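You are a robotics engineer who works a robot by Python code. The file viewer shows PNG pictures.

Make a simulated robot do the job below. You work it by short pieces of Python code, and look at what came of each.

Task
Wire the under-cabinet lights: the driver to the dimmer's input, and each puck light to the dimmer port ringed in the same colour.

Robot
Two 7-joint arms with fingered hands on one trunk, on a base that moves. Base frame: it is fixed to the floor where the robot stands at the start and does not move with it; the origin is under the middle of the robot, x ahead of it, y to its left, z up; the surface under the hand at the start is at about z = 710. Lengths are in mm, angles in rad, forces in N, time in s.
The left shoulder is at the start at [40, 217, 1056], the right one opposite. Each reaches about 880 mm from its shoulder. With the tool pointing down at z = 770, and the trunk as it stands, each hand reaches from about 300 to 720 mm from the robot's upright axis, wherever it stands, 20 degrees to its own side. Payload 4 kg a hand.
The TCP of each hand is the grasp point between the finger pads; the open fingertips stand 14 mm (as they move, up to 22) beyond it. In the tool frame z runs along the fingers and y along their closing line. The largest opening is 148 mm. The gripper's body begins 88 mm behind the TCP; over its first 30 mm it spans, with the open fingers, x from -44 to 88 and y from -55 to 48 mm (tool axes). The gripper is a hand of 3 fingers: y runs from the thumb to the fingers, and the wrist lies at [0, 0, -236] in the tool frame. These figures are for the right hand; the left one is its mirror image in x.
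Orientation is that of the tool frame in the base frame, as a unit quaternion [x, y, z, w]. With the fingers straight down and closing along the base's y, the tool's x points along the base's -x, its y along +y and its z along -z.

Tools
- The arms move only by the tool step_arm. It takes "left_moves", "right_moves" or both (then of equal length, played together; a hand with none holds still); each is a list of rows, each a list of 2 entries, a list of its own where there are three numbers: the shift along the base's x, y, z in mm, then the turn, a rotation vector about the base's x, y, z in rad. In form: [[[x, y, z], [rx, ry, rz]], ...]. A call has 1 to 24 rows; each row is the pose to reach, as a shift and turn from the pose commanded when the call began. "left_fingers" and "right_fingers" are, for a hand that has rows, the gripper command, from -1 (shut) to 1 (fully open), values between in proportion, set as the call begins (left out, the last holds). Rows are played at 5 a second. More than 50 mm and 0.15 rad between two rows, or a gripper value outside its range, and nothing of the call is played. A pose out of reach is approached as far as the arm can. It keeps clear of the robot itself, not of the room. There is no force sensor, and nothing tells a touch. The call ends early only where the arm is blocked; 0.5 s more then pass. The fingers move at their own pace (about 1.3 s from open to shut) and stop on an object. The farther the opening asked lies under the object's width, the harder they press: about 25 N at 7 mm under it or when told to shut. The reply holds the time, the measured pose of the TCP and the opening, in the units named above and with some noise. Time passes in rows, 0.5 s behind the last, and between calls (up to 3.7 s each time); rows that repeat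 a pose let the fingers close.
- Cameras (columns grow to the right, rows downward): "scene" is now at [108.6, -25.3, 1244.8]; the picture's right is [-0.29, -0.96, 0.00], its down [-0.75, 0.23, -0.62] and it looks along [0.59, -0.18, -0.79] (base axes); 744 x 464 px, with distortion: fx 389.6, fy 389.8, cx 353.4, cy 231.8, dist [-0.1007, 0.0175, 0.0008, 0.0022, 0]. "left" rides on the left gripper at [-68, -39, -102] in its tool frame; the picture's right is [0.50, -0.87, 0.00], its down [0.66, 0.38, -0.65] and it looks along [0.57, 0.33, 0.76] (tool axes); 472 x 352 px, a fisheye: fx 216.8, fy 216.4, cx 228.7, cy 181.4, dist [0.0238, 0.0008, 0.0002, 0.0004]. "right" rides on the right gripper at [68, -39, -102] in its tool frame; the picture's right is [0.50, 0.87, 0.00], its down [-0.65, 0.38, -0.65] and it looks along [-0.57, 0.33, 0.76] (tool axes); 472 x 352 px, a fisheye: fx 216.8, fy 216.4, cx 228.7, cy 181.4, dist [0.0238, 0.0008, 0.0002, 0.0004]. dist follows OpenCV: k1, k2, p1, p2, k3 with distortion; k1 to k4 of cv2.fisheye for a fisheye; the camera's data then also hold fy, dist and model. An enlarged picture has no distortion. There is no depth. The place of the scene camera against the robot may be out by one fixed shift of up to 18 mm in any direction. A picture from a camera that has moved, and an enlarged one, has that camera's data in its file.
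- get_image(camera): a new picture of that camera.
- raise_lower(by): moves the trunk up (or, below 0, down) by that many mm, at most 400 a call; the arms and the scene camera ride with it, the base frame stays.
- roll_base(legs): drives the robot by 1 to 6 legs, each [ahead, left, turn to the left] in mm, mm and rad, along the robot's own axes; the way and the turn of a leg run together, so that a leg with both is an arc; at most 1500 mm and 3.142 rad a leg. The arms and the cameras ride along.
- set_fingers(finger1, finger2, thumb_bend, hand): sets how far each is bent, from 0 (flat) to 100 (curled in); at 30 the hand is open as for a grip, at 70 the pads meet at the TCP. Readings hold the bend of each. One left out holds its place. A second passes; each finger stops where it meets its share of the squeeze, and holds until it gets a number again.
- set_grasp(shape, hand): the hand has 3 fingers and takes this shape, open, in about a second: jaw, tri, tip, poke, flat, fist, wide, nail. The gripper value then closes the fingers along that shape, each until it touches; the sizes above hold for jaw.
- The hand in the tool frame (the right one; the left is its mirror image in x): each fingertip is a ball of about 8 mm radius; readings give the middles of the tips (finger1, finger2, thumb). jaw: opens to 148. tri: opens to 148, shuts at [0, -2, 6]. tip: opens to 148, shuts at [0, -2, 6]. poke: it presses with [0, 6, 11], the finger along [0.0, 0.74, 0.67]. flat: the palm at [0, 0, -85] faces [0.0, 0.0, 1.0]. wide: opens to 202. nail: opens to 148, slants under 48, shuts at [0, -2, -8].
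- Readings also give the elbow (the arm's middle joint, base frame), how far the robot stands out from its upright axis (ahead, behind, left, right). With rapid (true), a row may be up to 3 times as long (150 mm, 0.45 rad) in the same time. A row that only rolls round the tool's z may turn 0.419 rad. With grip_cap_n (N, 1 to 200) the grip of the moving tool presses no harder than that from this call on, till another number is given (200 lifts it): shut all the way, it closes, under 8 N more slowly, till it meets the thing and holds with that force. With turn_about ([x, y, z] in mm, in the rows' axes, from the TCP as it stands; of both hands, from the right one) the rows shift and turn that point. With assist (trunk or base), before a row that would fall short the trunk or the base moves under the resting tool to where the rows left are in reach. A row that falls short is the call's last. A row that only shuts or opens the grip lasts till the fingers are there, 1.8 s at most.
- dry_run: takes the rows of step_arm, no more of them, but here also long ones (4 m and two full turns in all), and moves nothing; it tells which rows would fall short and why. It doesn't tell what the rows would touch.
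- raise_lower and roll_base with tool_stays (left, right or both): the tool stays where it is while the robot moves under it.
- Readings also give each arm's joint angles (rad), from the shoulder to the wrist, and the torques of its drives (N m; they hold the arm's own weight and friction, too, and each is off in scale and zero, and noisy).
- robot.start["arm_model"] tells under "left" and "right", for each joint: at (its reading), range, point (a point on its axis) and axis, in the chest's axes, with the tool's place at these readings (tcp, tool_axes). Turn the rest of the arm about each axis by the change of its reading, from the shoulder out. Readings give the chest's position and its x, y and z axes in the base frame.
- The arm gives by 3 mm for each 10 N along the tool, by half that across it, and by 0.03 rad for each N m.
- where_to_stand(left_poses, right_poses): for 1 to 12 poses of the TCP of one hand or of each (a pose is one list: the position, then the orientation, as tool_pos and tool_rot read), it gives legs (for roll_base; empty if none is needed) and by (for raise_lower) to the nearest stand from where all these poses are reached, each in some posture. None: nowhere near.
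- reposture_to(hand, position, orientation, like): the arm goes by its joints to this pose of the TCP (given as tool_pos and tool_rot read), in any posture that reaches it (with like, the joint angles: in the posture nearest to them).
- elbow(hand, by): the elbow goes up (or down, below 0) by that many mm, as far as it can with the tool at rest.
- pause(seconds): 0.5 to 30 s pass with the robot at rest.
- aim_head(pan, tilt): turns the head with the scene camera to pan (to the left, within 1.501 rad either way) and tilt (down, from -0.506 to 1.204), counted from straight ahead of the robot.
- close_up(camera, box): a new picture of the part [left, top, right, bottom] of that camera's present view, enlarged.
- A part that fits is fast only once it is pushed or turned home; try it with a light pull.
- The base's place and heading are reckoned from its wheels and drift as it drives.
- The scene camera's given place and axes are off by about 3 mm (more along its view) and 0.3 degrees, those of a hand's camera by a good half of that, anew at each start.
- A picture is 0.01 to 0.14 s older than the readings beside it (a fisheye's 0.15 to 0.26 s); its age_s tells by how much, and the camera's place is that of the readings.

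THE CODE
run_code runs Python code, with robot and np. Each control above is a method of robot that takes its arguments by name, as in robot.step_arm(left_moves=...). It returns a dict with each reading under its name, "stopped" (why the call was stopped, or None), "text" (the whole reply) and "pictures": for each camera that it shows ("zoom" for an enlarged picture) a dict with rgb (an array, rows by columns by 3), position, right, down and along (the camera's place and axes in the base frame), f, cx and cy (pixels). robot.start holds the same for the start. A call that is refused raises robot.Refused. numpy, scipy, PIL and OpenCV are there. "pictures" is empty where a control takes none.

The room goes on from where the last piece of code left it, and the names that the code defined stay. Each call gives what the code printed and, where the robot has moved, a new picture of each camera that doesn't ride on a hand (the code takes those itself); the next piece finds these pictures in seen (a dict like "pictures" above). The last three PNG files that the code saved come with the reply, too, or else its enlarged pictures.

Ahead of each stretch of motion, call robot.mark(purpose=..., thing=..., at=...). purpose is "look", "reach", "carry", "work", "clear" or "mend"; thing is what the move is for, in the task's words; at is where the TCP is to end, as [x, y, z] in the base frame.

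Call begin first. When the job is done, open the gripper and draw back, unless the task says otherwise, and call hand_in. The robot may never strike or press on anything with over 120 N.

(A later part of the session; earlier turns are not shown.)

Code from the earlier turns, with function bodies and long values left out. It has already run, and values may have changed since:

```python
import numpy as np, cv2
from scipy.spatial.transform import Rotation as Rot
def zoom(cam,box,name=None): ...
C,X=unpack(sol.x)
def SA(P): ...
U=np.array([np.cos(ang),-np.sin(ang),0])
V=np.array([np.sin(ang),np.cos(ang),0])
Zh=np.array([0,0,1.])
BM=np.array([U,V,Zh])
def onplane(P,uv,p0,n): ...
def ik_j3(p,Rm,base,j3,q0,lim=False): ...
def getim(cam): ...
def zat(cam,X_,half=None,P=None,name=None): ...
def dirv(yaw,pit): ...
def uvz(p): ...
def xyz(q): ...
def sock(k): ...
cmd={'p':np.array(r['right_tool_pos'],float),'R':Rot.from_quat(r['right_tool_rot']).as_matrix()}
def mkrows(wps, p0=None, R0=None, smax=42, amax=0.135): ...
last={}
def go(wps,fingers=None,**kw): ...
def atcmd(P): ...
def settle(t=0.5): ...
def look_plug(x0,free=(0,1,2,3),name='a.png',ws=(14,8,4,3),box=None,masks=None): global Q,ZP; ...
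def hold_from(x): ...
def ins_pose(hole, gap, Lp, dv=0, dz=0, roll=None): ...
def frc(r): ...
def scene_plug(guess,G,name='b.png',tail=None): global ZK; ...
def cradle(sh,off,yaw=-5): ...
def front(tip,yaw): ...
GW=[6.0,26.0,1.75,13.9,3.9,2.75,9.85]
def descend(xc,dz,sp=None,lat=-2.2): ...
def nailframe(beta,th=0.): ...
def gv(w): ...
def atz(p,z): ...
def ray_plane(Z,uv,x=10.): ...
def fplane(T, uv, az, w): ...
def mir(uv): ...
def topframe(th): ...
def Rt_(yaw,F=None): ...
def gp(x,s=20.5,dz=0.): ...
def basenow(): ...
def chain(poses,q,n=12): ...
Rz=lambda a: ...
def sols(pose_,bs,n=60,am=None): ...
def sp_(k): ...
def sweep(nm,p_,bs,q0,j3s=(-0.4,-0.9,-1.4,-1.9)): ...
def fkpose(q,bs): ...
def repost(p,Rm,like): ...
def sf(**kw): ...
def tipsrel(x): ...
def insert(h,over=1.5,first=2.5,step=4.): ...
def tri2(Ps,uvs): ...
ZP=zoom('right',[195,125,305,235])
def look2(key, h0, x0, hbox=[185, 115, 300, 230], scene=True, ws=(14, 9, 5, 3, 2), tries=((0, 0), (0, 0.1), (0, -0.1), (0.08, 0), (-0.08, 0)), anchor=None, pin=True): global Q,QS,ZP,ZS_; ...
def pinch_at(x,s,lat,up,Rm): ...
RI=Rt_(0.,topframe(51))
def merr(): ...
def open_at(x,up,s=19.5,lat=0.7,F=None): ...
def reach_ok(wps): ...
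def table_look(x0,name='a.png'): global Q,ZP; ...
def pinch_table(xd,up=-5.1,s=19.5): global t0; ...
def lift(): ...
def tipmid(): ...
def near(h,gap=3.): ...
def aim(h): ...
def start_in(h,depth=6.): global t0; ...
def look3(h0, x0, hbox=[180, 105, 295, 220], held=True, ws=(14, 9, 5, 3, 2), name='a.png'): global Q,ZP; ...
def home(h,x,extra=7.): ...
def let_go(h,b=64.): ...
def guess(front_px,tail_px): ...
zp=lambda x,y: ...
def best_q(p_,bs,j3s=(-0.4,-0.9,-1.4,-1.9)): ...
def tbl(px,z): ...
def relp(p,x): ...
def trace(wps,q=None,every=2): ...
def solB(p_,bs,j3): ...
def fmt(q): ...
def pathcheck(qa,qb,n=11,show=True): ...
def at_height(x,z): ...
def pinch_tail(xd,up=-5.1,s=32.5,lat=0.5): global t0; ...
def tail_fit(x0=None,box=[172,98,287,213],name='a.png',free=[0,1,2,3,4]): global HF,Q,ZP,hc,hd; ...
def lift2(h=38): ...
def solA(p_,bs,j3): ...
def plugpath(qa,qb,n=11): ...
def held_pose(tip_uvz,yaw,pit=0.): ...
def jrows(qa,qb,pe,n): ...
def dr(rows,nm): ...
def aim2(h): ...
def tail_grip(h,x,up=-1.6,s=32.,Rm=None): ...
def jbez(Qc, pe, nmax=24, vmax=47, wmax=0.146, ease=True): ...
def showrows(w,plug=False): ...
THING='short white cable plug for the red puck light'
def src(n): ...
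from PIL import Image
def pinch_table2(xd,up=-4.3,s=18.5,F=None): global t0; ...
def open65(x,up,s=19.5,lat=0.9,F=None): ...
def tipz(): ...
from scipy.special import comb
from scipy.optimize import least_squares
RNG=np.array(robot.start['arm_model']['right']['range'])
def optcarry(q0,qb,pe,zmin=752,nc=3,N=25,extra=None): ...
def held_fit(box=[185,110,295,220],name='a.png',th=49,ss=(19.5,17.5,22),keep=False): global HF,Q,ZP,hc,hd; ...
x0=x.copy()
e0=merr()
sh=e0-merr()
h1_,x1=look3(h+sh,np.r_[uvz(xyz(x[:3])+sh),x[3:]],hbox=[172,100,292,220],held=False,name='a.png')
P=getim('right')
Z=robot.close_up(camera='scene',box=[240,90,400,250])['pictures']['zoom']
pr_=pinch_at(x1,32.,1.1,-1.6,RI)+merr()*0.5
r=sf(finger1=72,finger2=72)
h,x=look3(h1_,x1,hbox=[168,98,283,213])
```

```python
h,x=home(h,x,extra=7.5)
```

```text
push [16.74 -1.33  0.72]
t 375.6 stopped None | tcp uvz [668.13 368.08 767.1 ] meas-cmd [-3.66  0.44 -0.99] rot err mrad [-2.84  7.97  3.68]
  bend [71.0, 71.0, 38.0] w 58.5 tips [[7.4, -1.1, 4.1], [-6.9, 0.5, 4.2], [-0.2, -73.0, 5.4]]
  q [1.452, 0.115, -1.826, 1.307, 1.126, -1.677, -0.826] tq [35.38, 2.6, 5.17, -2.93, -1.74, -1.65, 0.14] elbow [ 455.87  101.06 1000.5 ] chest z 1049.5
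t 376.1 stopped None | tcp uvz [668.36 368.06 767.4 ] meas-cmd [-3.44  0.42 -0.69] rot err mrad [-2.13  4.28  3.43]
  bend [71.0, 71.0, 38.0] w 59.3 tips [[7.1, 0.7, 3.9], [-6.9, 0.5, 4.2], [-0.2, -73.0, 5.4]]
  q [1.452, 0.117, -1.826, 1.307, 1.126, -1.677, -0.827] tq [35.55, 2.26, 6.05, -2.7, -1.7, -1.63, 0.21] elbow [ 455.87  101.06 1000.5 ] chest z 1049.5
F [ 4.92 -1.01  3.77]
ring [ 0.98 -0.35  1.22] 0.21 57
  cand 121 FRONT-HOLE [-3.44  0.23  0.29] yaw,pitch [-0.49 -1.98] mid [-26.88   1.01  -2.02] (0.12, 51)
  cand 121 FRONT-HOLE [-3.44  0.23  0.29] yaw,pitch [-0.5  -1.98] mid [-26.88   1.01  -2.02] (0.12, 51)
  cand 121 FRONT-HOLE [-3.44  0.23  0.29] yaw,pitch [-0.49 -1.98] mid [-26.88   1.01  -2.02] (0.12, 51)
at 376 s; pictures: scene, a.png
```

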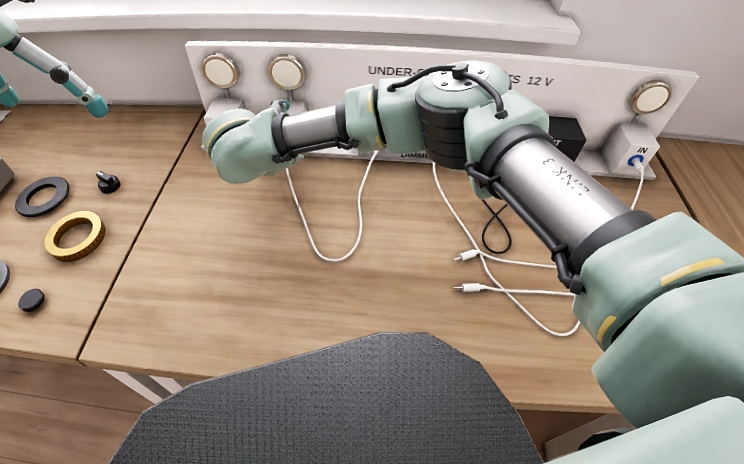

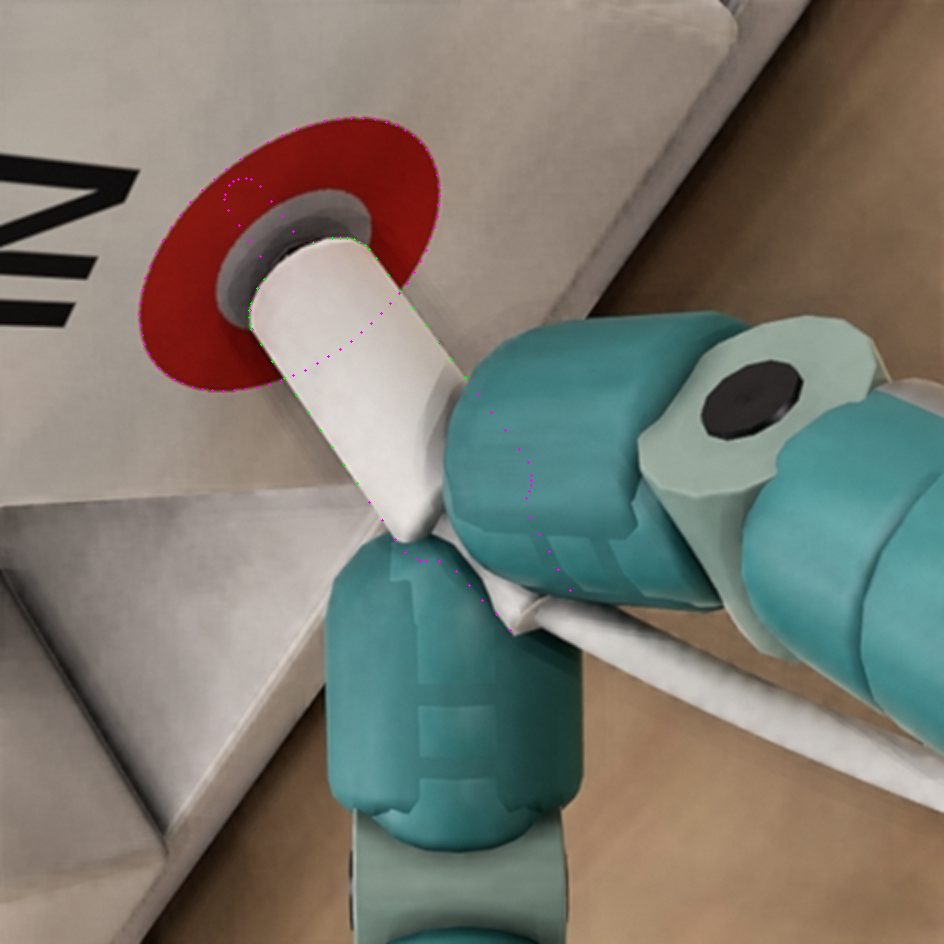

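```python
r=go([(cmd['p']+U*6.5,cmd['R'],2.5)]);r=settle();print('F',frc(r))
h,x=look3(h+U*1.5,np.r_[uvz(h+U*1),0,0,GW],hbox=[172,102,287,217])
```

```text
t 377.3 stopped None | tcp uvz [673.22 369.9  768.  ] meas-cmd [-5.07  2.26 -0.09] rot err mrad [-2.84  4.76  4.92]
  bend [69.0, 70.0, 38.0] w 64.1 tips [[7.5, 6.5, 5.4], [-6.9, 6.1, 5.6], [-0.2, -73.0, 5.4]]
  q [1.452, 0.112, -1.822, 1.279, 1.119, -1.653, -0.855] tq [32.67, 2.6, 4.86, -3.8, -1.47, -1.11, 0.04] elbow [ 459.73  100.02 1003.  ] chest z 1049.8
t 377.8 stopped None | tcp uvz [672.14 368.82 768.3 ] meas-cmd [-6.15  1.18  0.21] rot err mrad [-0.82  7.75  5.89]
  bend [70.0, 70.0, 38.0] w 62.8 tips [[7.1, 4.3, 5.1], [-6.4, 4.0, 4.5], [-0.2, -73.0, 5.4]]
  q [1.45, 0.112, -1.824, 1.279, 1.119, -1.651, -0.853] tq [34.74, 2.54, 5.77, -4.06, -1.79, -1.48, 0.15] elbow [ 459.73  100.02 1003.  ] chest z 1049.7
F [8.6  0.19 1.07]
ring [-0.25 -0.82 -0.72] 0.24 51
  cand 124 FRONT-HOLE [ 0.27  0.01 -0.04] yaw,pitch [-1.35  2.69] mid [-27.2    1.39  -2.  ] (0.11, 51)
  cand 124 FRONT-HOLE [ 0.27  0.01 -0.04] yaw,pitch [-1.35  2.69] mid [-27.2    1.39  -2.  ] (0.11, 51)
  cand 124 FRONT-HOLE [ 0.27  0.02 -0.04] yaw,pitch [-1.35  2.68] mid [-27.2    1.39  -2.01] (0.11, 51)
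at 378 s; pictures: scene, a.png
```

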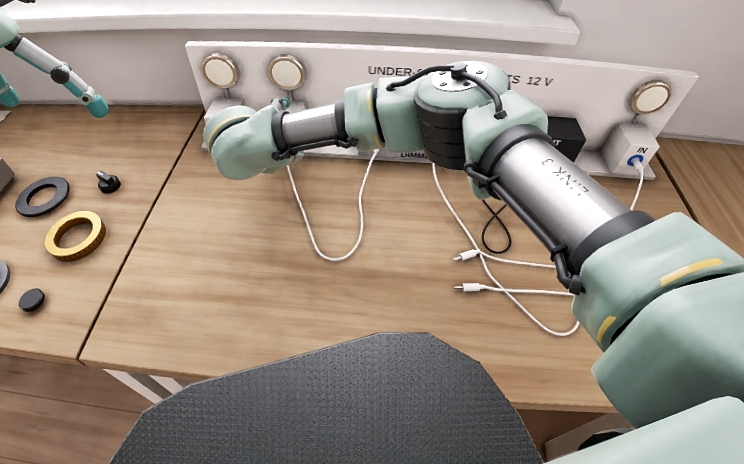

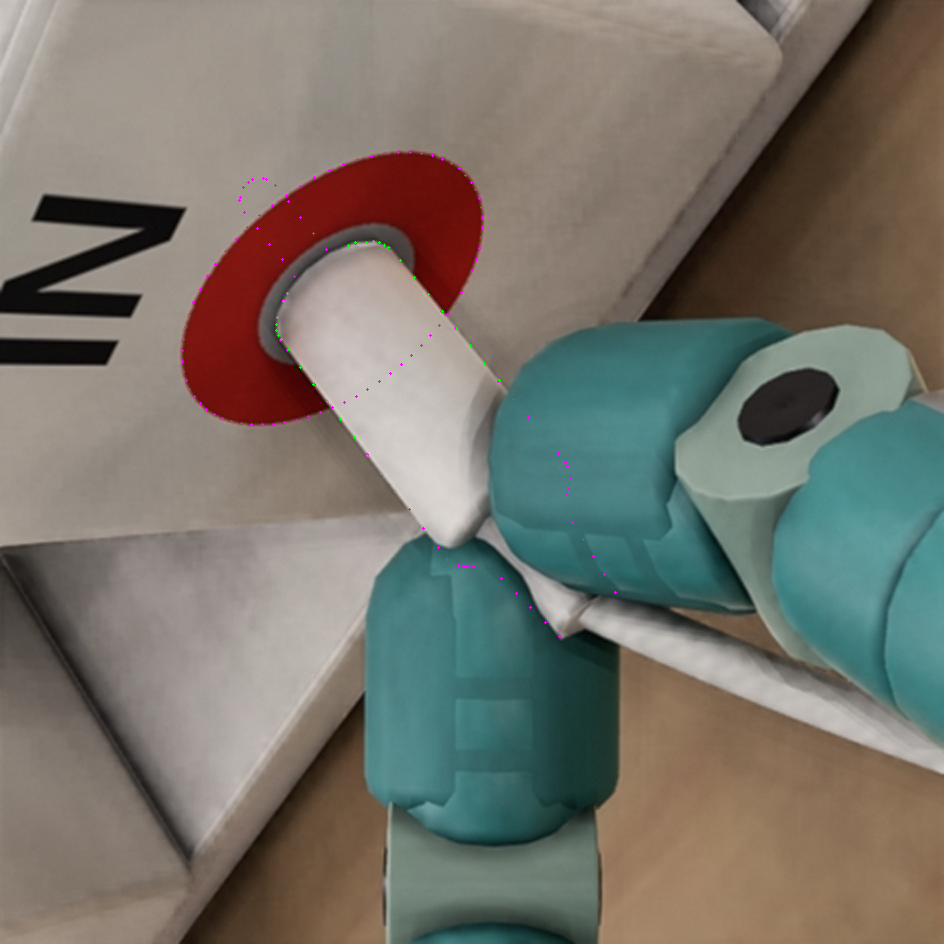

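```python
h,x=let_go(h,b=65.)
Sa=SA(getim('scene'))
xB1=scene_plug(guess((459,258),(478,254)),GW,name='b.png')
xB2=scene_plug(guess((461,288),(482,288)),GW,name='c.png')
```

```text
t 379.0 stopped None | tcp uvz [679.09 367.62 768.2 ] meas-cmd [ 0.8  -0.02  0.11] rot err mrad [-4.45 -0.69  0.49]
  bend [65.0, 65.0, 38.0] w 68.0 tips [[14.7, 9.3, 5.6], [-15.8, 9.1, 6.0], [-0.2, -73.0, 5.4]]
  q [1.452, 0.113, -1.826, 1.269, 1.11, -1.646, -0.859] tq [30.72, -0.49, 5.81, -0.27, -0.42, -0.51, 0.24] elbow [ 457.23  100.09 1003.  ] chest z 1050.8
ring [ 0.69  0.49 -0.28] 0.08 57
  cand 162 FRONT-HOLE [ 0.07 -0.16  0.18] yaw,pitch [-0.96  1.75] mid [-23.24   1.02  -7.16] (0.17, 76)
  cand 156 FRONT-HOLE [ 0.09 -0.16  0.18] yaw,pitch [-1.02  1.83] mid [-23.26   1.    -7.12] (0.18, 75)
  cand 156 FRONT-HOLE [ 0.09 -0.16  0.18] yaw,pitch [-1.02  1.83] mid [-23.26   1.    -7.12] (0.18, 75)
scene plug [477.36  44.11 720.2    2.02] (0.27, 80)
scene plug [420.01  45.92 720.2    1.69] (0.27, 87)
at 379 s; pictures: scene, a.png, b.png, c.png
```

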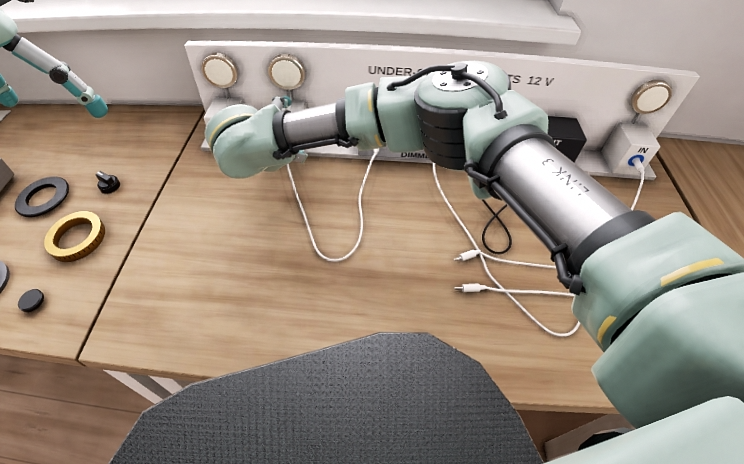

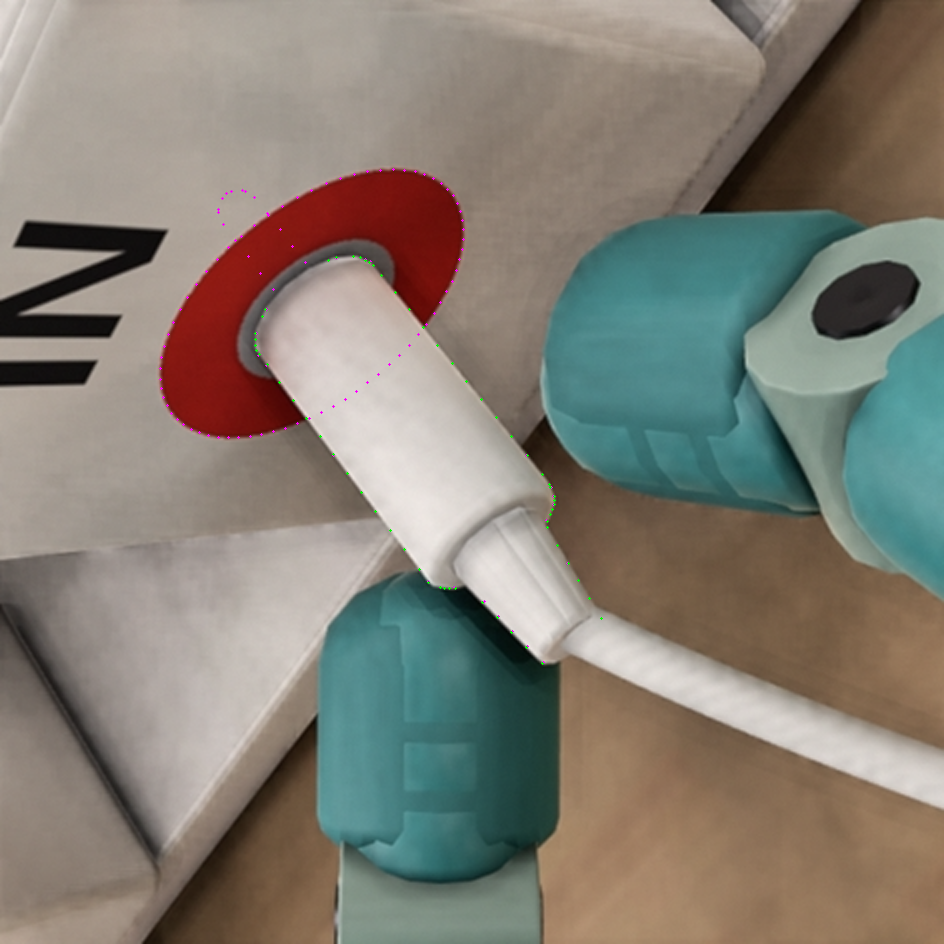

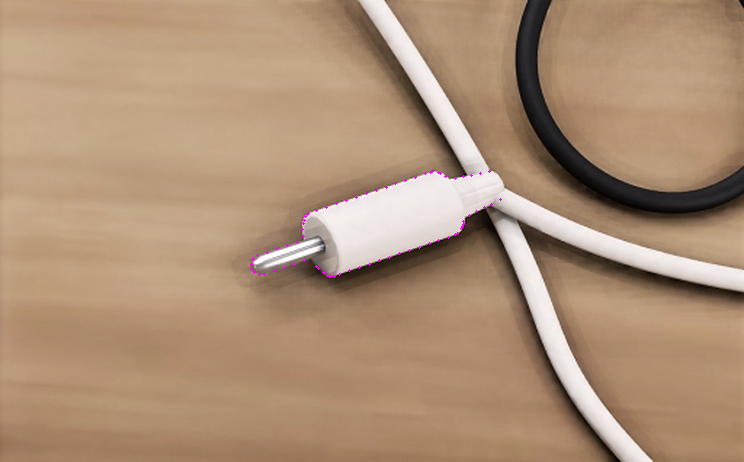

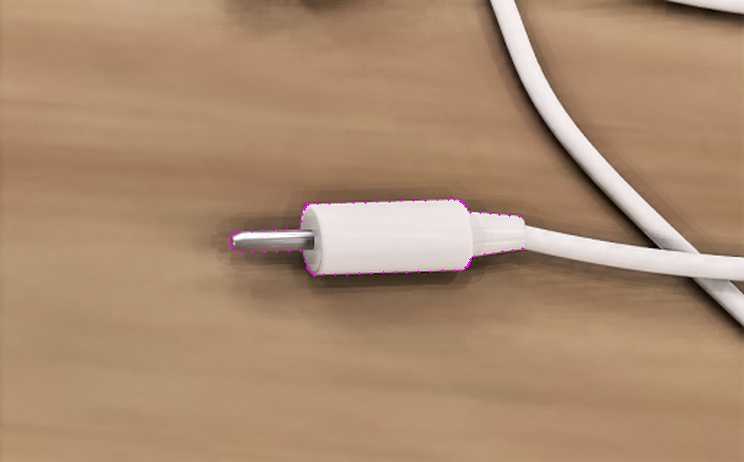

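```python
def ray_tool(Pic,px):
    Qq=atcmd(Pic);n=cmd['R']@np.array([-.5,.866,0]);p=onplane(Qq,np.array(px,float),cmd['p']+n*(-8.0),n);return cmd['R'].T@(p-cmd['p'])
kn=ray_tool(ZP,(867,300));print('knuckle',kn,'r',kn@[.866,.5,0])
Zm=zoom('right',[270,110,390,230]);Image.fromarray(Zm['rgb']).save('a.png')
ZK1=zat('scene',xyz([455,15,716])-C['s'][0],half=75);Image.fromarray(ZK1['rgb']).save('b.png')
```

```text
knuckle [ 56.5   23.39 -54.07] r 60.62369785745088
at 379 s; pictures: a.png, b.png
```

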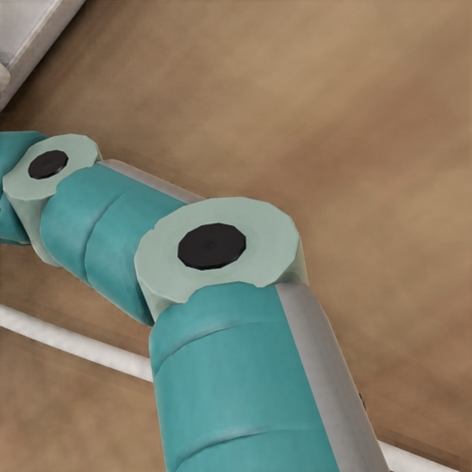

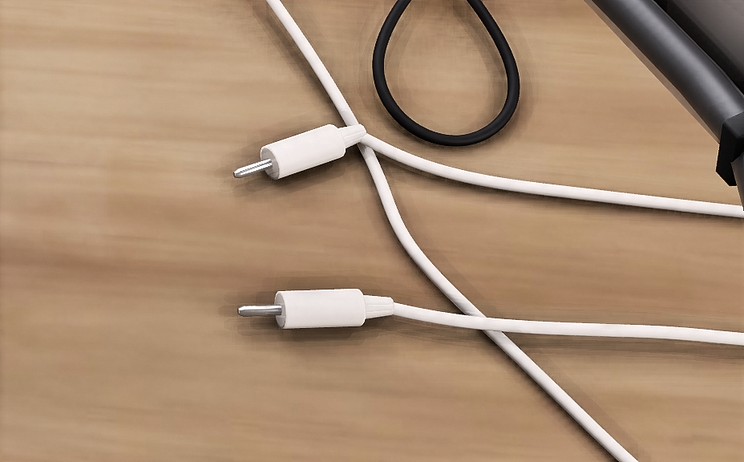

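```python
kn=ray_tool(ZP,(433.5,150));print('knuckle',kn,'r',kn@[.866,.5,0])
k2=ray_tool(Zm,(48,164));k3=ray_tool(Zm,(212,246));print(k2,k2@[.866,.5,0],k3,k3@[.866,.5,0])
Qs=SA(ZK1)
def plugco(px,x,z=716.):
    p=onplane(Qs,np.array(px,float),np.array([0,0,z]),Zh);d=dirv(x[3],0);l=np.cross(Zh,d);e=p-xyz(x[:3]);return np.array([e@d,e@l]).round(1).tolist()
Cl=[(272,3),(305,45),(335,95),(355,125),(372,160),(388,205),(410,245),(440,283),(470,312),(505,343),(560,393),(625,460)]
Bk=[(378,70),(385,100),(410,127),(450,141)]
for nm,xx in (('B1',xB1),('B2',xB2)):
    print(nm,'C',[plugco(p,xx) for p in Cl]);print('   black',[plugco(p,xx) for p in Bk])
    print('   B1 lead',[plugco(p,xx) for p in [(365,137),(400,157),(450,175),(520,187)]],'B2',[plugco(p,xx,720) for p in [(240,311),(280,310),(363,307),(393,307),(440,316)]])
for th in (49,44,40,36):
    F=topframe(th);tip=np.array([14.8,9.0,5.8])
    for k in (k2,k3):
        c=k+np.array([-.5,.866,0])*8.5;print(th,(c-np.array([0,9,5.8]))@F,end=' ')
    print((np.array([0,-73,5.4])-np.array([0,5.5,7.5]))@F)
```

```text
knuckle [ 34.86  10.89 -10.94] r 35.6280196185806
[ 34.78  10.84 -10.68] 35.54327766435806 [ 46.99  17.89 -41.88] 49.636259336862544
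B1 C [[-39.8, -63.2], [-40.7, -42.0], [-38.8, -18.9], [-38.3, -5.3], [-35.7, 9.5], [-30.6, 27.1], [-28.7, 43.2], [-29.7, 59.1], [-32.5, 71.8], [-36.4, 85.3], [-42.1, 106.4], [-46.9, 132.5]]
   black [[-59.0, -23.0], [-54.0, -10.8], [-55.7, 2.3], [-65.3, 12.3]]
   B1 lead [[-38.7, 0.3], [-45.4, 11.8], [-57.1, 24.3], [-76.5, 36.9]] B2 [[38.6, 46.6], [26.5, 50.9], [1.0, 59.5], [-8.0, 62.9], [-20.2, 71.1]]
B2 C [[-26.2, -129.3], [-33.9, -109.6], [-39.5, -87.1], [-43.4, -74.0], [-45.7, -59.2], [-46.5, -40.8], [-49.9, -25.0], [-55.9, -10.2], [-62.7, 0.8], [-70.7, 12.4], [-82.9, 30.5], [-95.8, 53.7]]
   black [[-57.3, -97.4], [-56.5, -84.2], [-62.3, -72.4], [-74.6, -66.0]]
   B1 lead [[-45.6, -68.8], [-55.6, -60.0], [-70.7, -52.1], [-93.1, -46.3]] B2 [[12.8, -0.1], [-0.1, 0.0], [-27.0, -0.1], [-36.6, 0.3], [-50.8, 4.1]]
49 [-18.47 -30.53   3.86] 49 [-46.65 -42.74  19.02] [49.92  0.   60.62]
44 [-18.07 -30.53   5.46] 44 [-44.81 -42.74  23.01] [55.01  0.   56.04]
40 [-17.64 -30.53   6.7 ] 40 [-43.1  -42.74  26.08] [58.78  0.   52.07]
36 [-17.13 -30.53   7.92] 36 [-41.18 -42.74  29.02] [62.27  0.   47.84]
at 379 s; pictures: none, as the robot has not moved
```

```python
F36=topframe(36);THING='long white cable plug for the green dimmer port'
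xg=np.r_[xB1[0]+2.5,xB1[1]-1.5,718.9,xB1[3],0,GW]
ph,Rg=open65(xg,11,s=18.5,F=F36)
def optreach(pstart,Rstart,pe,j3b=-2.1,zmin=785,nc=3,N=25):
    bs=basenow();qn=np.array(last['right_joint angles'])
    q0,c=ik_j3(pstart,Rstart,bs,qn[2],qn);qb=solB(pe,bs,j3b);print(q0,c,qb)
    t=np.linspace(0,1,N);m=nc+1;B=np.stack([comb(m,i)*t**i*(1-t)**(m-i) for i in range(m+1)],1)
    Q0=np.array([q0+(qb-q0)*k/(nc+1) for k in range(1,nc+1)]);tp=np.array(last['right_fingertips']);pt=(tp[0]+tp[1])/2
    def f(y):
        Qc=np.vstack([q0,Q0+y.reshape(nc,7),qb]);qs=B@Qc;PR=[fkpose(q,bs) for q in qs]
        P=np.array([uvz(p+Rm@pt) for p,Rm in PR]);out=[np.diff(P,axis=0).ravel()/30]
        out.append(np.concatenate([Rot.from_matrix(b[1]@a[1].T).as_rotvec() for a,b in zip(PR,PR[1:])])/0.12)
        out.append(np.diff(qs,axis=0).ravel()/0.35)
        out.append(np.maximum(RNG[:,0]+.15-qs,0).ravel()*20);out.append(np.maximum(qs-RNG[:,1]+.15,0).ravel()*20)
        for k in tp[:2]:
            T=np.array([uvz(p+Rm@k) for p,Rm in PR]);zl=np.minimum(np.minimum(zmin,T[0,2]+t*200),T[-1,2]+(1-t)*300)
            out.append(np.maximum(zl-T[:,2],0)/3);out.append(np.maximum(T[:,0]-(T[0,0]-np.minimum(t*250,45)),0)/3)
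        out.append(y*0.15);return np.concatenate(out)
    so=least_squares(f,np.zeros(nc*7),max_nfev=25)
    return np.vstack([q0,Q0+so.x.reshape(nc,7),qb])
def from_pose(p,Rm,fn):
    sv=dict(cmd);cmd['p'],cmd['R']=p,Rm
    try: return fn()
    finally: cmd.update(sv)
p1=cmd['p']+Zh*9-U*2;p2=cmd['p']+Zh*27-U*7
Qc=optreach(p2,cmd['R'],(ph,Rg),zmin=790);print(Qc)
w=[(p1,cmd['R']),(p2,cmd['R'])]+from_pose(p2,cmd['R'],lambda:jbez(Qc,(ph,Rg)))
print(len(w));showrows(w);dr(mkrows(w,amax=.149),'w')
```

```text
[ 1.5   0.12 -1.83  1.31  1.17 -1.69 -0.84] 7.877935171595698e-26 [ 1.66  1.24 -2.1   1.79 -1.24  1.1  -1.75]
[[ 1.5   0.12 -1.83  1.31  1.17 -1.69 -0.84]
 [ 1.67  0.6  -1.91  2.4   1.01 -1.54 -0.84]
 [ 1.76  0.9  -2.61  2.01 -0.02 -0.17 -1.64]
 [ 2.21  1.2  -2.58  1.87 -0.52  0.5  -1.38]
 [ 1.66  1.24 -2.1   1.79 -1.24  1.1  -1.75]]
19
   [[675, 353, 766], [675, 383, 766], [726, 368, 830]] 
   [[670, 353, 784], [670, 383, 784], [721, 368, 848]] 
   [[664, 351, 787], [663, 381, 787], [715, 368, 851]] 
   [[650, 342, 792], [646, 372, 792], [699, 363, 856]] 
   [[635, 324, 794], [627, 354, 794], [681, 352, 858]] 
   [[624, 304, 792], [612, 332, 793], [665, 337, 858]] 
   [[616, 283, 790], [600, 309, 792], [652, 321, 856]] 
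   [[610, 264, 790], [590, 287, 792], [639, 305, 857]] 
   [[604, 244, 792], [581, 264, 794], [626, 288, 860]] 
   [[597, 226, 795], [571, 242, 797], [612, 271, 864]] 
   [[588, 204, 799], [560, 217, 800], [595, 251, 868]] 
   [[577, 181, 801], [547, 190, 802], [576, 229, 870]] 
   [[564, 156, 800], [534, 161, 800], [556, 205, 867]] 
   [[551, 130, 795], [520, 131, 794], [535, 180, 860]] 
   [[539, 105, 786], [508, 102, 785], [517, 156, 848]] 
   [[526, 78, 771], [496, 72, 770], [497, 132, 829]] 
   [[515, 56, 754], [486, 47, 753], [480, 110, 808]] 
   [[504, 37, 736], [476, 25, 735], [463, 91, 785]] 
   [[501, 31, 730], [473, 19, 730], [458, 85, 778]] 
w 19 every row is in reach
at 379 s; pictures: scene
```

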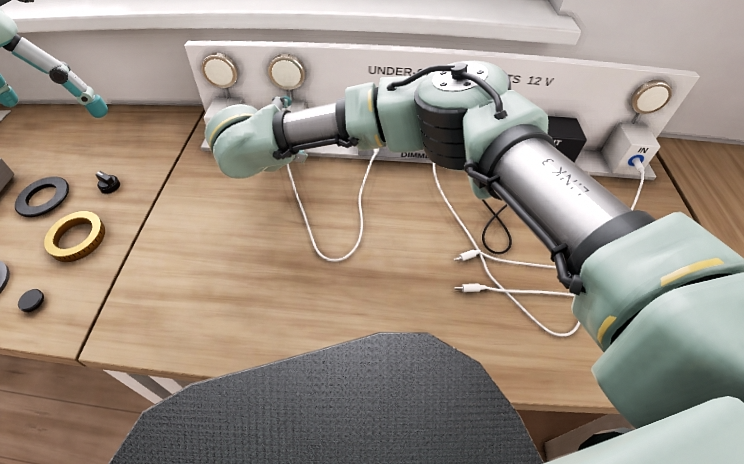

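```python
robot.mark(purpose='reach',thing=THING,at=[float(v) for v in ph])
r=go(w,amax=.149);r=sf(thumb_bend=32)
xd=table_look(xg);print(tipz())
P=getim('right');Image.fromarray(P['rgb']).resize((1416,1056),Image.LANCZOS).save('b.png')
```

```text
t 384.4 stopped None | tcp uvz [486.7   29.17 738.8 ] meas-cmd [ 1.22  0.27 -0.96] rot err mrad [0.56 4.98 1.6 ]
  bend [65.0, 65.0, 38.0] w 68.0 tips [[14.7, 9.3, 5.6], [-15.8, 9.1, 6.0], [-0.2, -73.0, 5.4]]
  q [1.918, 1.168, -2.454, 1.806, -1.04, 0.963, -1.819] tq [18.39, -3.15, 5.44, 0.12, 0.31, 0.13, 0.23] elbow [ 383.82 -270.   1086.9 ] chest z 1050.6
t 385.3 stopped None | tcp uvz [486.94  29.37 738.8 ] meas-cmd [ 1.46  0.47 -0.96] rot err mrad [0.56 4.98 1.6 ]
  bend [65.0, 65.0, 32.0] w 77.3 tips [[14.7, 9.3, 5.6], [-15.8, 9.1, 6.0], [0.2, -83.0, 5.9]]
  q [1.918, 1.168, -2.454, 1.806, -1.04, 0.963, -1.82] tq [18.46, -2.88, 5.84, -0.32, 0.29, 0.12, 0.18] elbow [ 383.82 -270.   1086.9 ] chest z 1050.6
plug [480.41  41.87 718.88   1.99] change [ 0.56 -0.74 -0.02 -0.03] 0.26 72
  f1 [-17.74 -14.11  10.89]
  f2 [-18.17  16.39  10.68]
  th [56.69  2.41 64.89]
[728.7, 728.7]
at 385 s; pictures: scene, a.png, b.png
```

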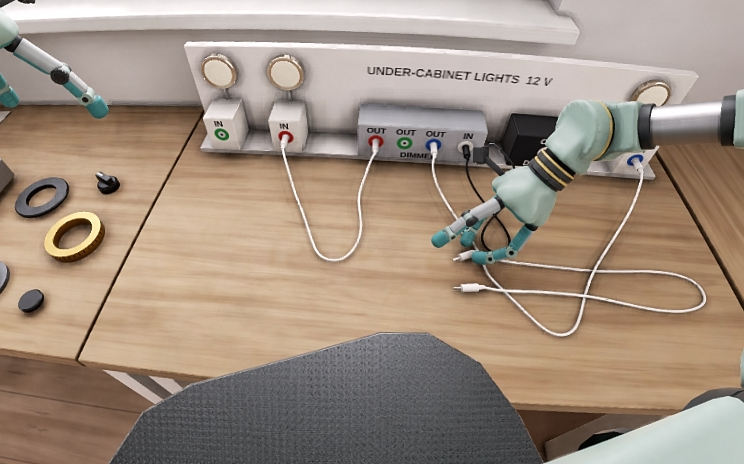

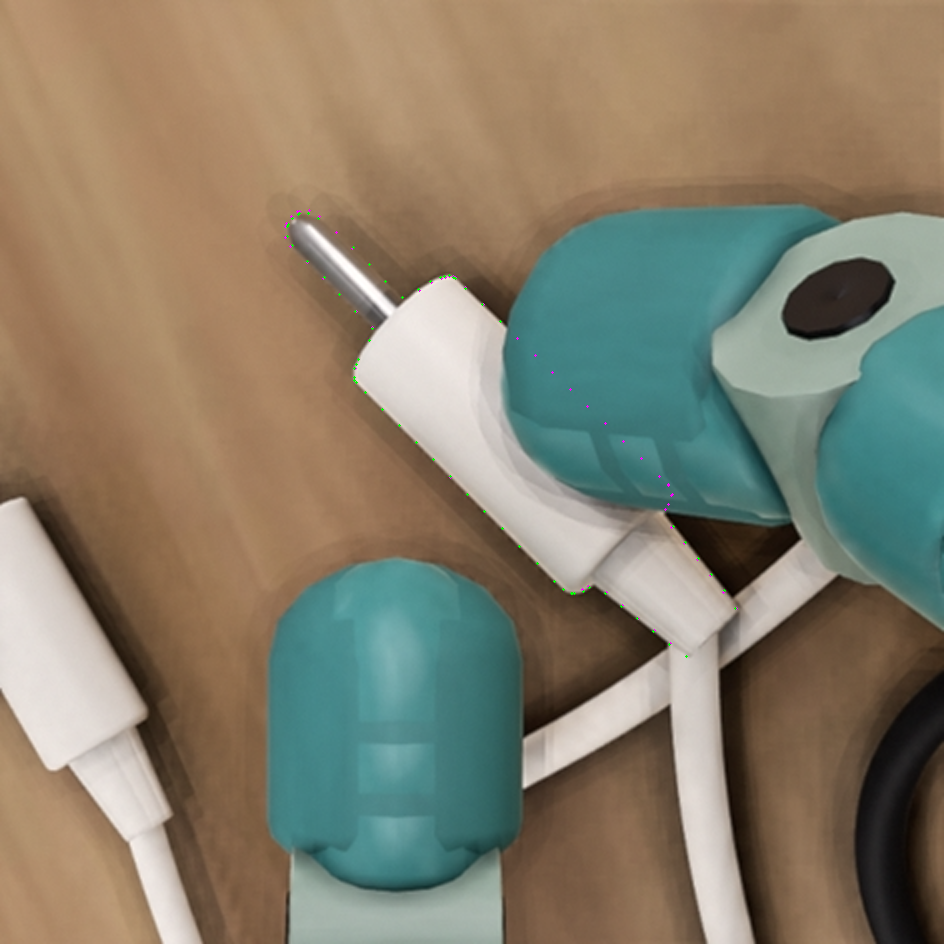

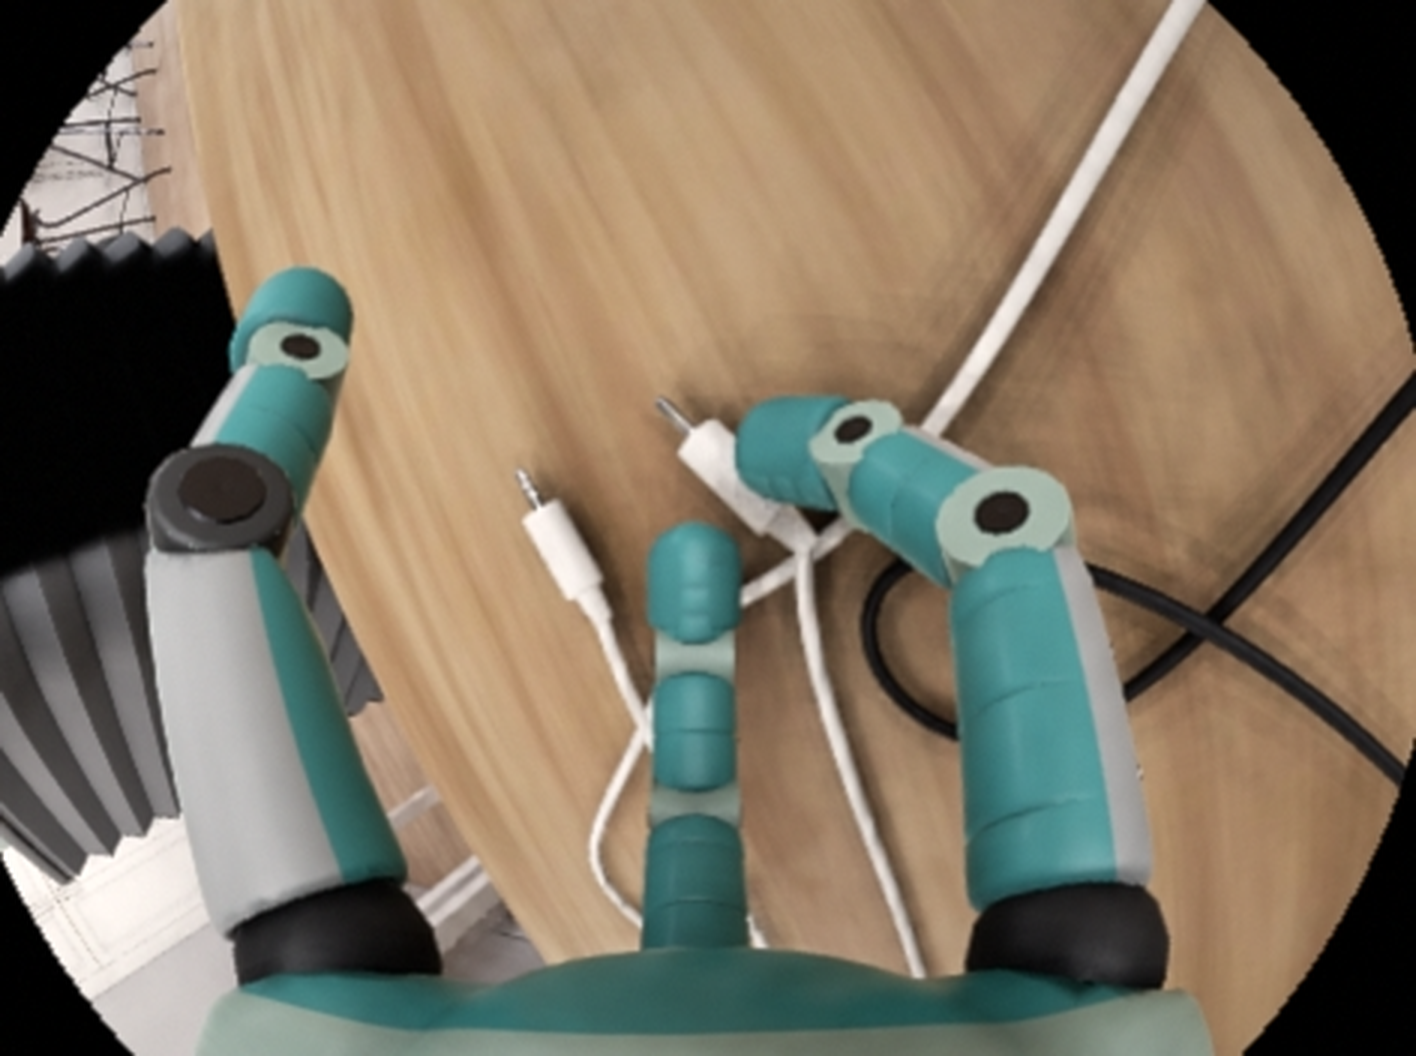

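```python
t0=np.array(last['right_joint torques']);e_h=merr()
p2,R2=open65(xd,0,s=18.3,lat=1.0,F=F36);p2[2]=cmd['p'][2]-11.1
print((p2-cmd['p'])@BM.T)
r=go([(p2,R2,4.0)]);r=settle();print('F',frc(r),tipz())
x=xd.copy();x[:3]=uvz(xyz(xd[:3])+e_h-merr())
x=look_plug(x,ws=(14,8,4,2));tipsrel(x)
```

```text
[  0.01  -0.75 -11.1 ]
t 386.3 stopped None | tcp uvz [485.57  29.04 729.  ] meas-cmd [0.08 0.88 0.34] rot err mrad [1.12 2.24 4.5 ]
  bend [65.0, 65.0, 32.0] w 77.0 tips [[15.6, 8.1, 6.4], [-15.8, 9.1, 6.0], [0.2, -83.0, 5.9]]
  q [1.848, 1.189, -2.388, 1.808, -1.079, 0.948, -1.782] tq [16.02, -1.95, 4.99, -0.19, 0.18, 0.13, 0.15] elbow [ 381.86 -273.16 1069.5 ] chest z 1049.9
t 386.8 stopped None | tcp uvz [485.55  28.81 728.9 ] meas-cmd [0.06 0.66 0.24] rot err mrad [2.43 0.73 3.92]
  bend [65.0, 65.0, 32.0] w 77.0 tips [[15.6, 8.1, 6.4], [-15.5, 6.9, 7.0], [0.2, -83.0, 5.9]]
  q [1.848, 1.19, -2.388, 1.808, -1.08, 0.948, -1.782] tq [17.56, -2.16, 4.74, 0.19, 0.21, 0.22, 0.26] elbow [ 380.91 -272.68 1070.3 ] chest z 1049.9
F [-1.05  0.39 -2.28] [719.0, 719.2]
plug [481.    41.84 719.46   1.99   0.  ] [0.38, 82] rel [18.51  1.44  0.85]
  f1 [-17.04 -14.16  -0.73]
  f2 [-15.87  16.95  -0.51]
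  th [56.29  1.59 53.22]
at 387 s; pictures: scene, a.png
```

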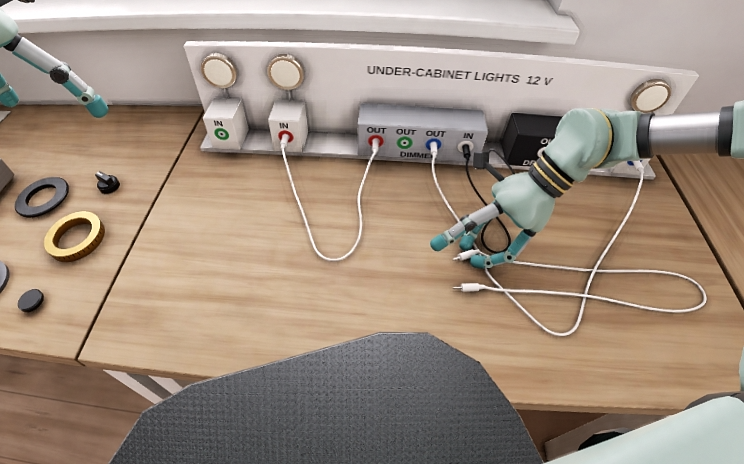

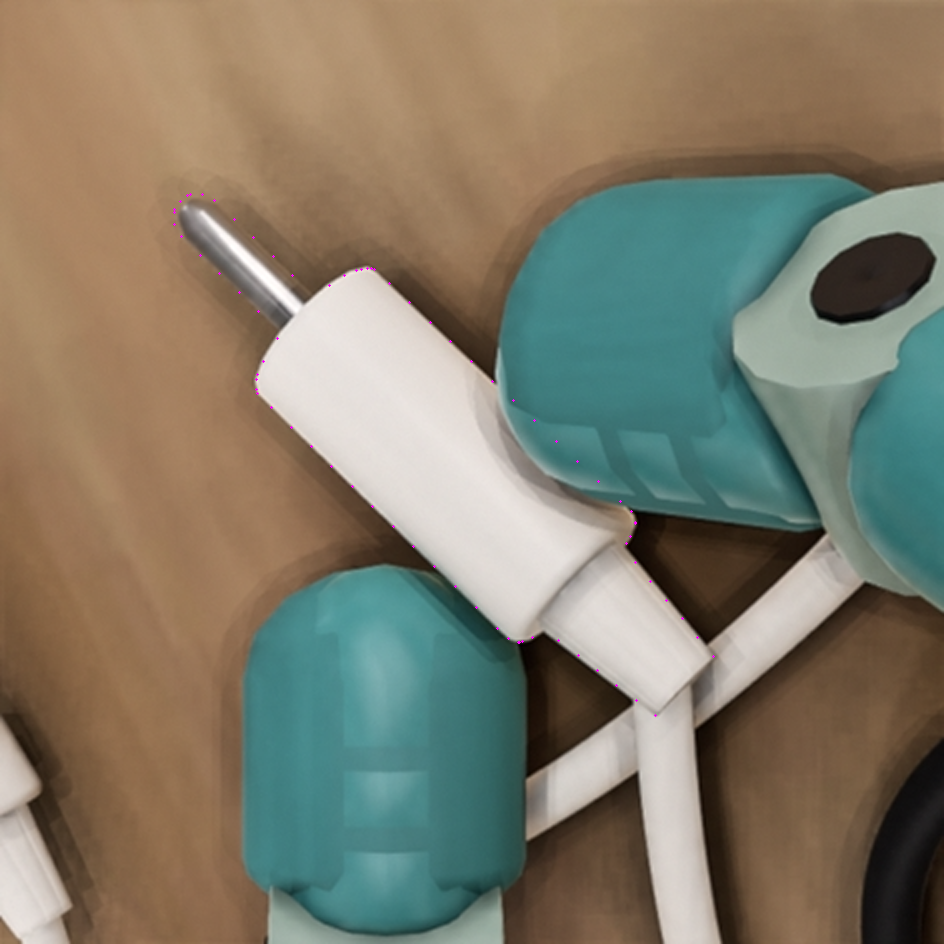

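```python
r=sf(finger1=72,finger2=72);r=settle();print('F',frc(r),tipz())
hc,hd=hold_from(x);YAWP=0.
x=held_fit(th=36,ss=(17,15,20));print(x[:5]);tipsrel(x)
```

```text
t 387.8 stopped None | tcp uvz [485.51  28.91 728.5 ] meas-cmd [ 0.02  0.75 -0.16] rot err mrad [2.43 0.73 3.92]
  bend [68.0, 67.0, 32.0] w 71.9 tips [[10.7, 3.4, 7.9], [-12.1, 5.3, 7.4], [0.2, -83.0, 5.9]]
  q [1.847, 1.19, -2.388, 1.808, -1.079, 0.946, -1.782] tq [17.29, -2.31, 5.27, 0.17, 0.21, 0.31, 0.11] elbow [ 379.29 -273.22 1071.3 ] chest z 1049.9
t 388.3 stopped None | tcp uvz [485.51  28.91 728.6 ] meas-cmd [ 0.02  0.75 -0.06] rot err mrad [3.68 2.65 6.43]
  bend [68.0, 67.0, 32.0] w 71.9 tips [[10.7, 3.4, 7.9], [-12.1, 5.3, 7.4], [0.2, -83.0, 5.9]]
  q [1.847, 1.19, -2.388, 1.808, -1.079, 0.946, -1.782] tq [16.96, -2.67, 5.36, -0.24, 0.24, 0.25, 0.2] elbow [ 379.29 -273.22 1071.3 ] chest z 1049.9
F [-0.83  0.05 -1.31] [720.2, 719.5]
  cand 102 mid [-17.65   1.15  -0.19] dir [0.98 0.12 0.16] tip [ -3.33 -19.89  27.7 ] (0.3, 61)
  cand 98 mid [-17.64   1.24  -0.34] dir [0.98 0.13 0.14] tip [ -3.48 -19.72  27.88] (0.32, 61)
  cand 98 mid [-17.64   1.24  -0.34] dir [0.98 0.13 0.14] tip [ -3.48 -19.72  27.88] (0.32, 61)
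[476.33  44.43 718.9    2.11  -0.07]
  f1 [-18.13 -10.28   0.13]
  f2 [-17.17  12.58  -0.52]
  th [47.61 -8.08 57.17]
at 388 s; pictures: scene, a.png
```

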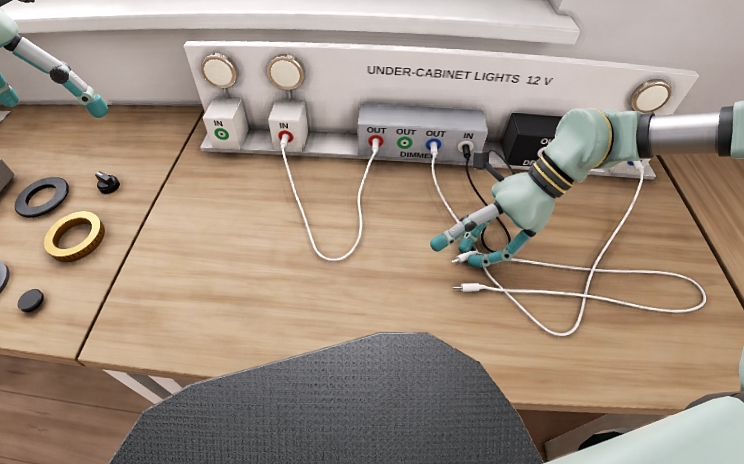

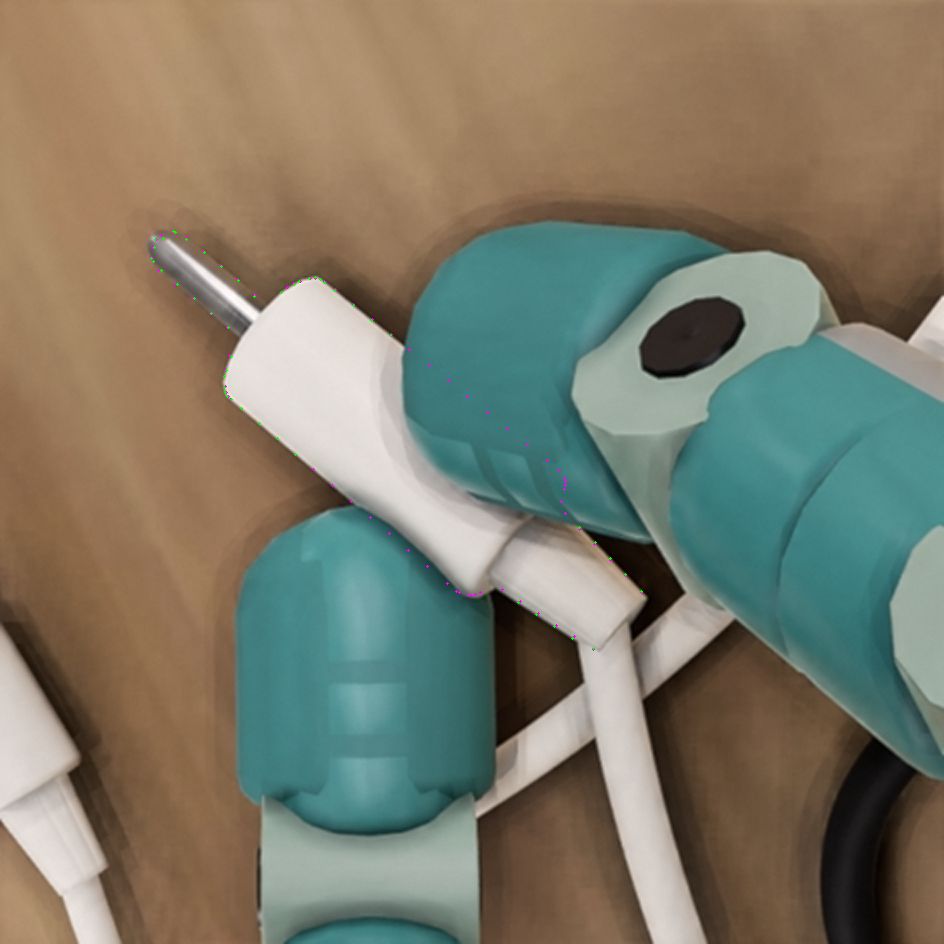

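```python
hole=sock('green')+np.array([-2.5,-1.6,-1.8])@BM
robot.mark(purpose='carry',thing=THING,at=[float(v) for v in hole-U*45])
p0=cmd['p'].copy();YAWP=-0.12
r=go([(p0+Zh*3,cmd['R']),(p0+Zh*10,cmd['R']),(p0+Zh*22,cmd['R'])]);r=settle()
x=held_fit(th=39,ss=(17.5,15,20));print(x[:5],hc,hd);tipsrel(x)
pi_=ins_pose(hole,18,GW[3]);bs=basenow();q0=np.array(last['right_joint angles'])
qb=solA(pi_,bs,-1.7);print(qb)
Qc=optcarry(q0,qb,pi_,zmin=765);print(Qc)
w=jbez(Qc,pi_);print(len(w));showrows(w,True)
print([ (int(np.degrees(np.arctan2((Rm@hd)@V,(Rm@hd)@U))),int(np.degrees(np.arcsin((Rm@hd)[2])))) for p,Rm,_ in w])
```

```text
t 389.4 stopped None | tcp uvz [484.71  27.94 750.6 ] meas-cmd [-0.78 -0.21 -0.06] rot err mrad [ 0.11 -0.26  3.89]
  bend [68.0, 67.0, 32.0] w 71.9 tips [[10.7, 3.4, 7.9], [-13.4, 5.2, 7.1], [0.2, -83.0, 5.9]]
  q [1.855, 1.234, -2.3, 1.836, -1.168, 1.04, -1.73] tq [17.63, -1.97, 5.88, 0.55, 0.24, 0.2, 0.16] elbow [ 372.2  -282.95 1068.5 ] chest z 1048.1
t 389.9 stopped None | tcp uvz [484.75  27.85 750.7 ] meas-cmd [-0.74 -0.3   0.04] rot err mrad [ 0.11 -0.26  3.89]
  bend [68.0, 67.0, 32.0] w 71.9 tips [[10.7, 3.4, 7.9], [-13.4, 5.2, 7.1], [0.2, -83.0, 5.9]]
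  q [1.855, 1.236, -2.3, 1.836, -1.166, 1.042, -1.73] tq [17.15, -2.09, 6.12, 0.2, 0.37, 0.15, 0.15] elbow [ 372.2  -282.95 1068.5 ] chest z 1048.1
  cand 121 mid [-17.9    1.27   1.04] dir [0.98 0.11 0.15] tip [ -3.7  -19.25  28.8 ] (0.22, 63)
  cand 119 mid [-17.89   1.27   1.03] dir [0.98 0.11 0.15] tip [ -3.69 -19.26  28.79] (0.23, 63)
  cand 117 mid [-17.87   1.29   1.02] dir [0.98 0.11 0.15] tip [ -3.64 -19.3   28.71] (0.24, 63)
[475.86  44.37 739.71   2.11  -0.07] [-2.12 -8.72 19.88] [-0.11 -0.76  0.64]
  f1 [-18.34 -10.81   1.22]
  f2 [-17.47  13.35   0.87]
  th [47.07 -8.22 58.61]
[ 1.43  0.72 -1.7   1.88  1.28 -1.82 -0.8 ]
[[ 1.85  1.24 -2.3   1.84 -1.17  1.04 -1.73]
 [ 2.03  1.35 -2.44  1.74 -0.59  0.78 -1.66]
 [ 1.62  1.38 -2.57  2.15 -0.34 -0.48 -1.43]
 [ 1.72  1.1  -2.18  2.53  0.72 -1.05 -1.16]
 [ 1.43  0.72 -1.7   1.88  1.28 -1.82 -0.8 ]]
18
   [[499, 36, 747], [477, 25, 746], [463, 94, 801]] [474.  59. 744.]
   [[508, 40, 755], [486, 31, 754], [479, 98, 812]] [485.  65. 753.]
   [[520, 47, 761], [497, 41, 760], [498, 104, 823]] [500.  74. 761.]
   [[532, 55, 763], [508, 51, 761], [517, 110, 828]] [516.  84. 765.]
   [[543, 63, 762], [519, 63, 761], [534, 116, 831]] [530.  94. 767.]
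   [[553, 71, 762], [529, 74, 760], [551, 121, 833]] [544. 103. 767.]
   [[562, 78, 761], [539, 84, 760], [567, 126, 834]] [558. 111. 768.]
   [[570, 84, 761], [548, 94, 761], [583, 128, 835]] [571. 117. 769.]
   [[578, 89, 761], [557, 101, 761], [598, 130, 835]] [583. 121. 769.]
   [[585, 92, 761], [566, 107, 762], [613, 130, 834]] [595. 124. 769.]
   [[591, 95, 760], [574, 113, 762], [627, 129, 832]] [605. 125. 768.]
   [[597, 98, 760], [583, 118, 762], [640, 129, 829]] [616. 126. 766.]
   [[604, 102, 761], [593, 124, 762], [653, 129, 827]] [626. 128. 765.]
   [[614, 108, 763], [605, 131, 764], [668, 130, 827]] [639. 131. 766.]
   [[625, 115, 766], [619, 138, 766], [684, 132, 827]] [653. 134. 767.]
   [[637, 122, 767], [635, 146, 767], [700, 132, 827]] [668. 137. 767.]
   [[647, 125, 766], [647, 149, 766], [712, 131, 824]] [679. 138. 765.]
   [[651, 126, 765], [652, 150, 765], [716, 129, 822]] [683. 137. 764.]
[(118, -2), (113, 0), (107, 4), (100, 7), (93, 11), (85, 13), (77, 15), (69, 16), (61, 17), (53, 16), (45, 14), (37, 11), (30, 8), (22, 5), (15, 3), (8, 1), (2, 0), (0, 0)]
at 390 s; pictures: scene, a.png
```

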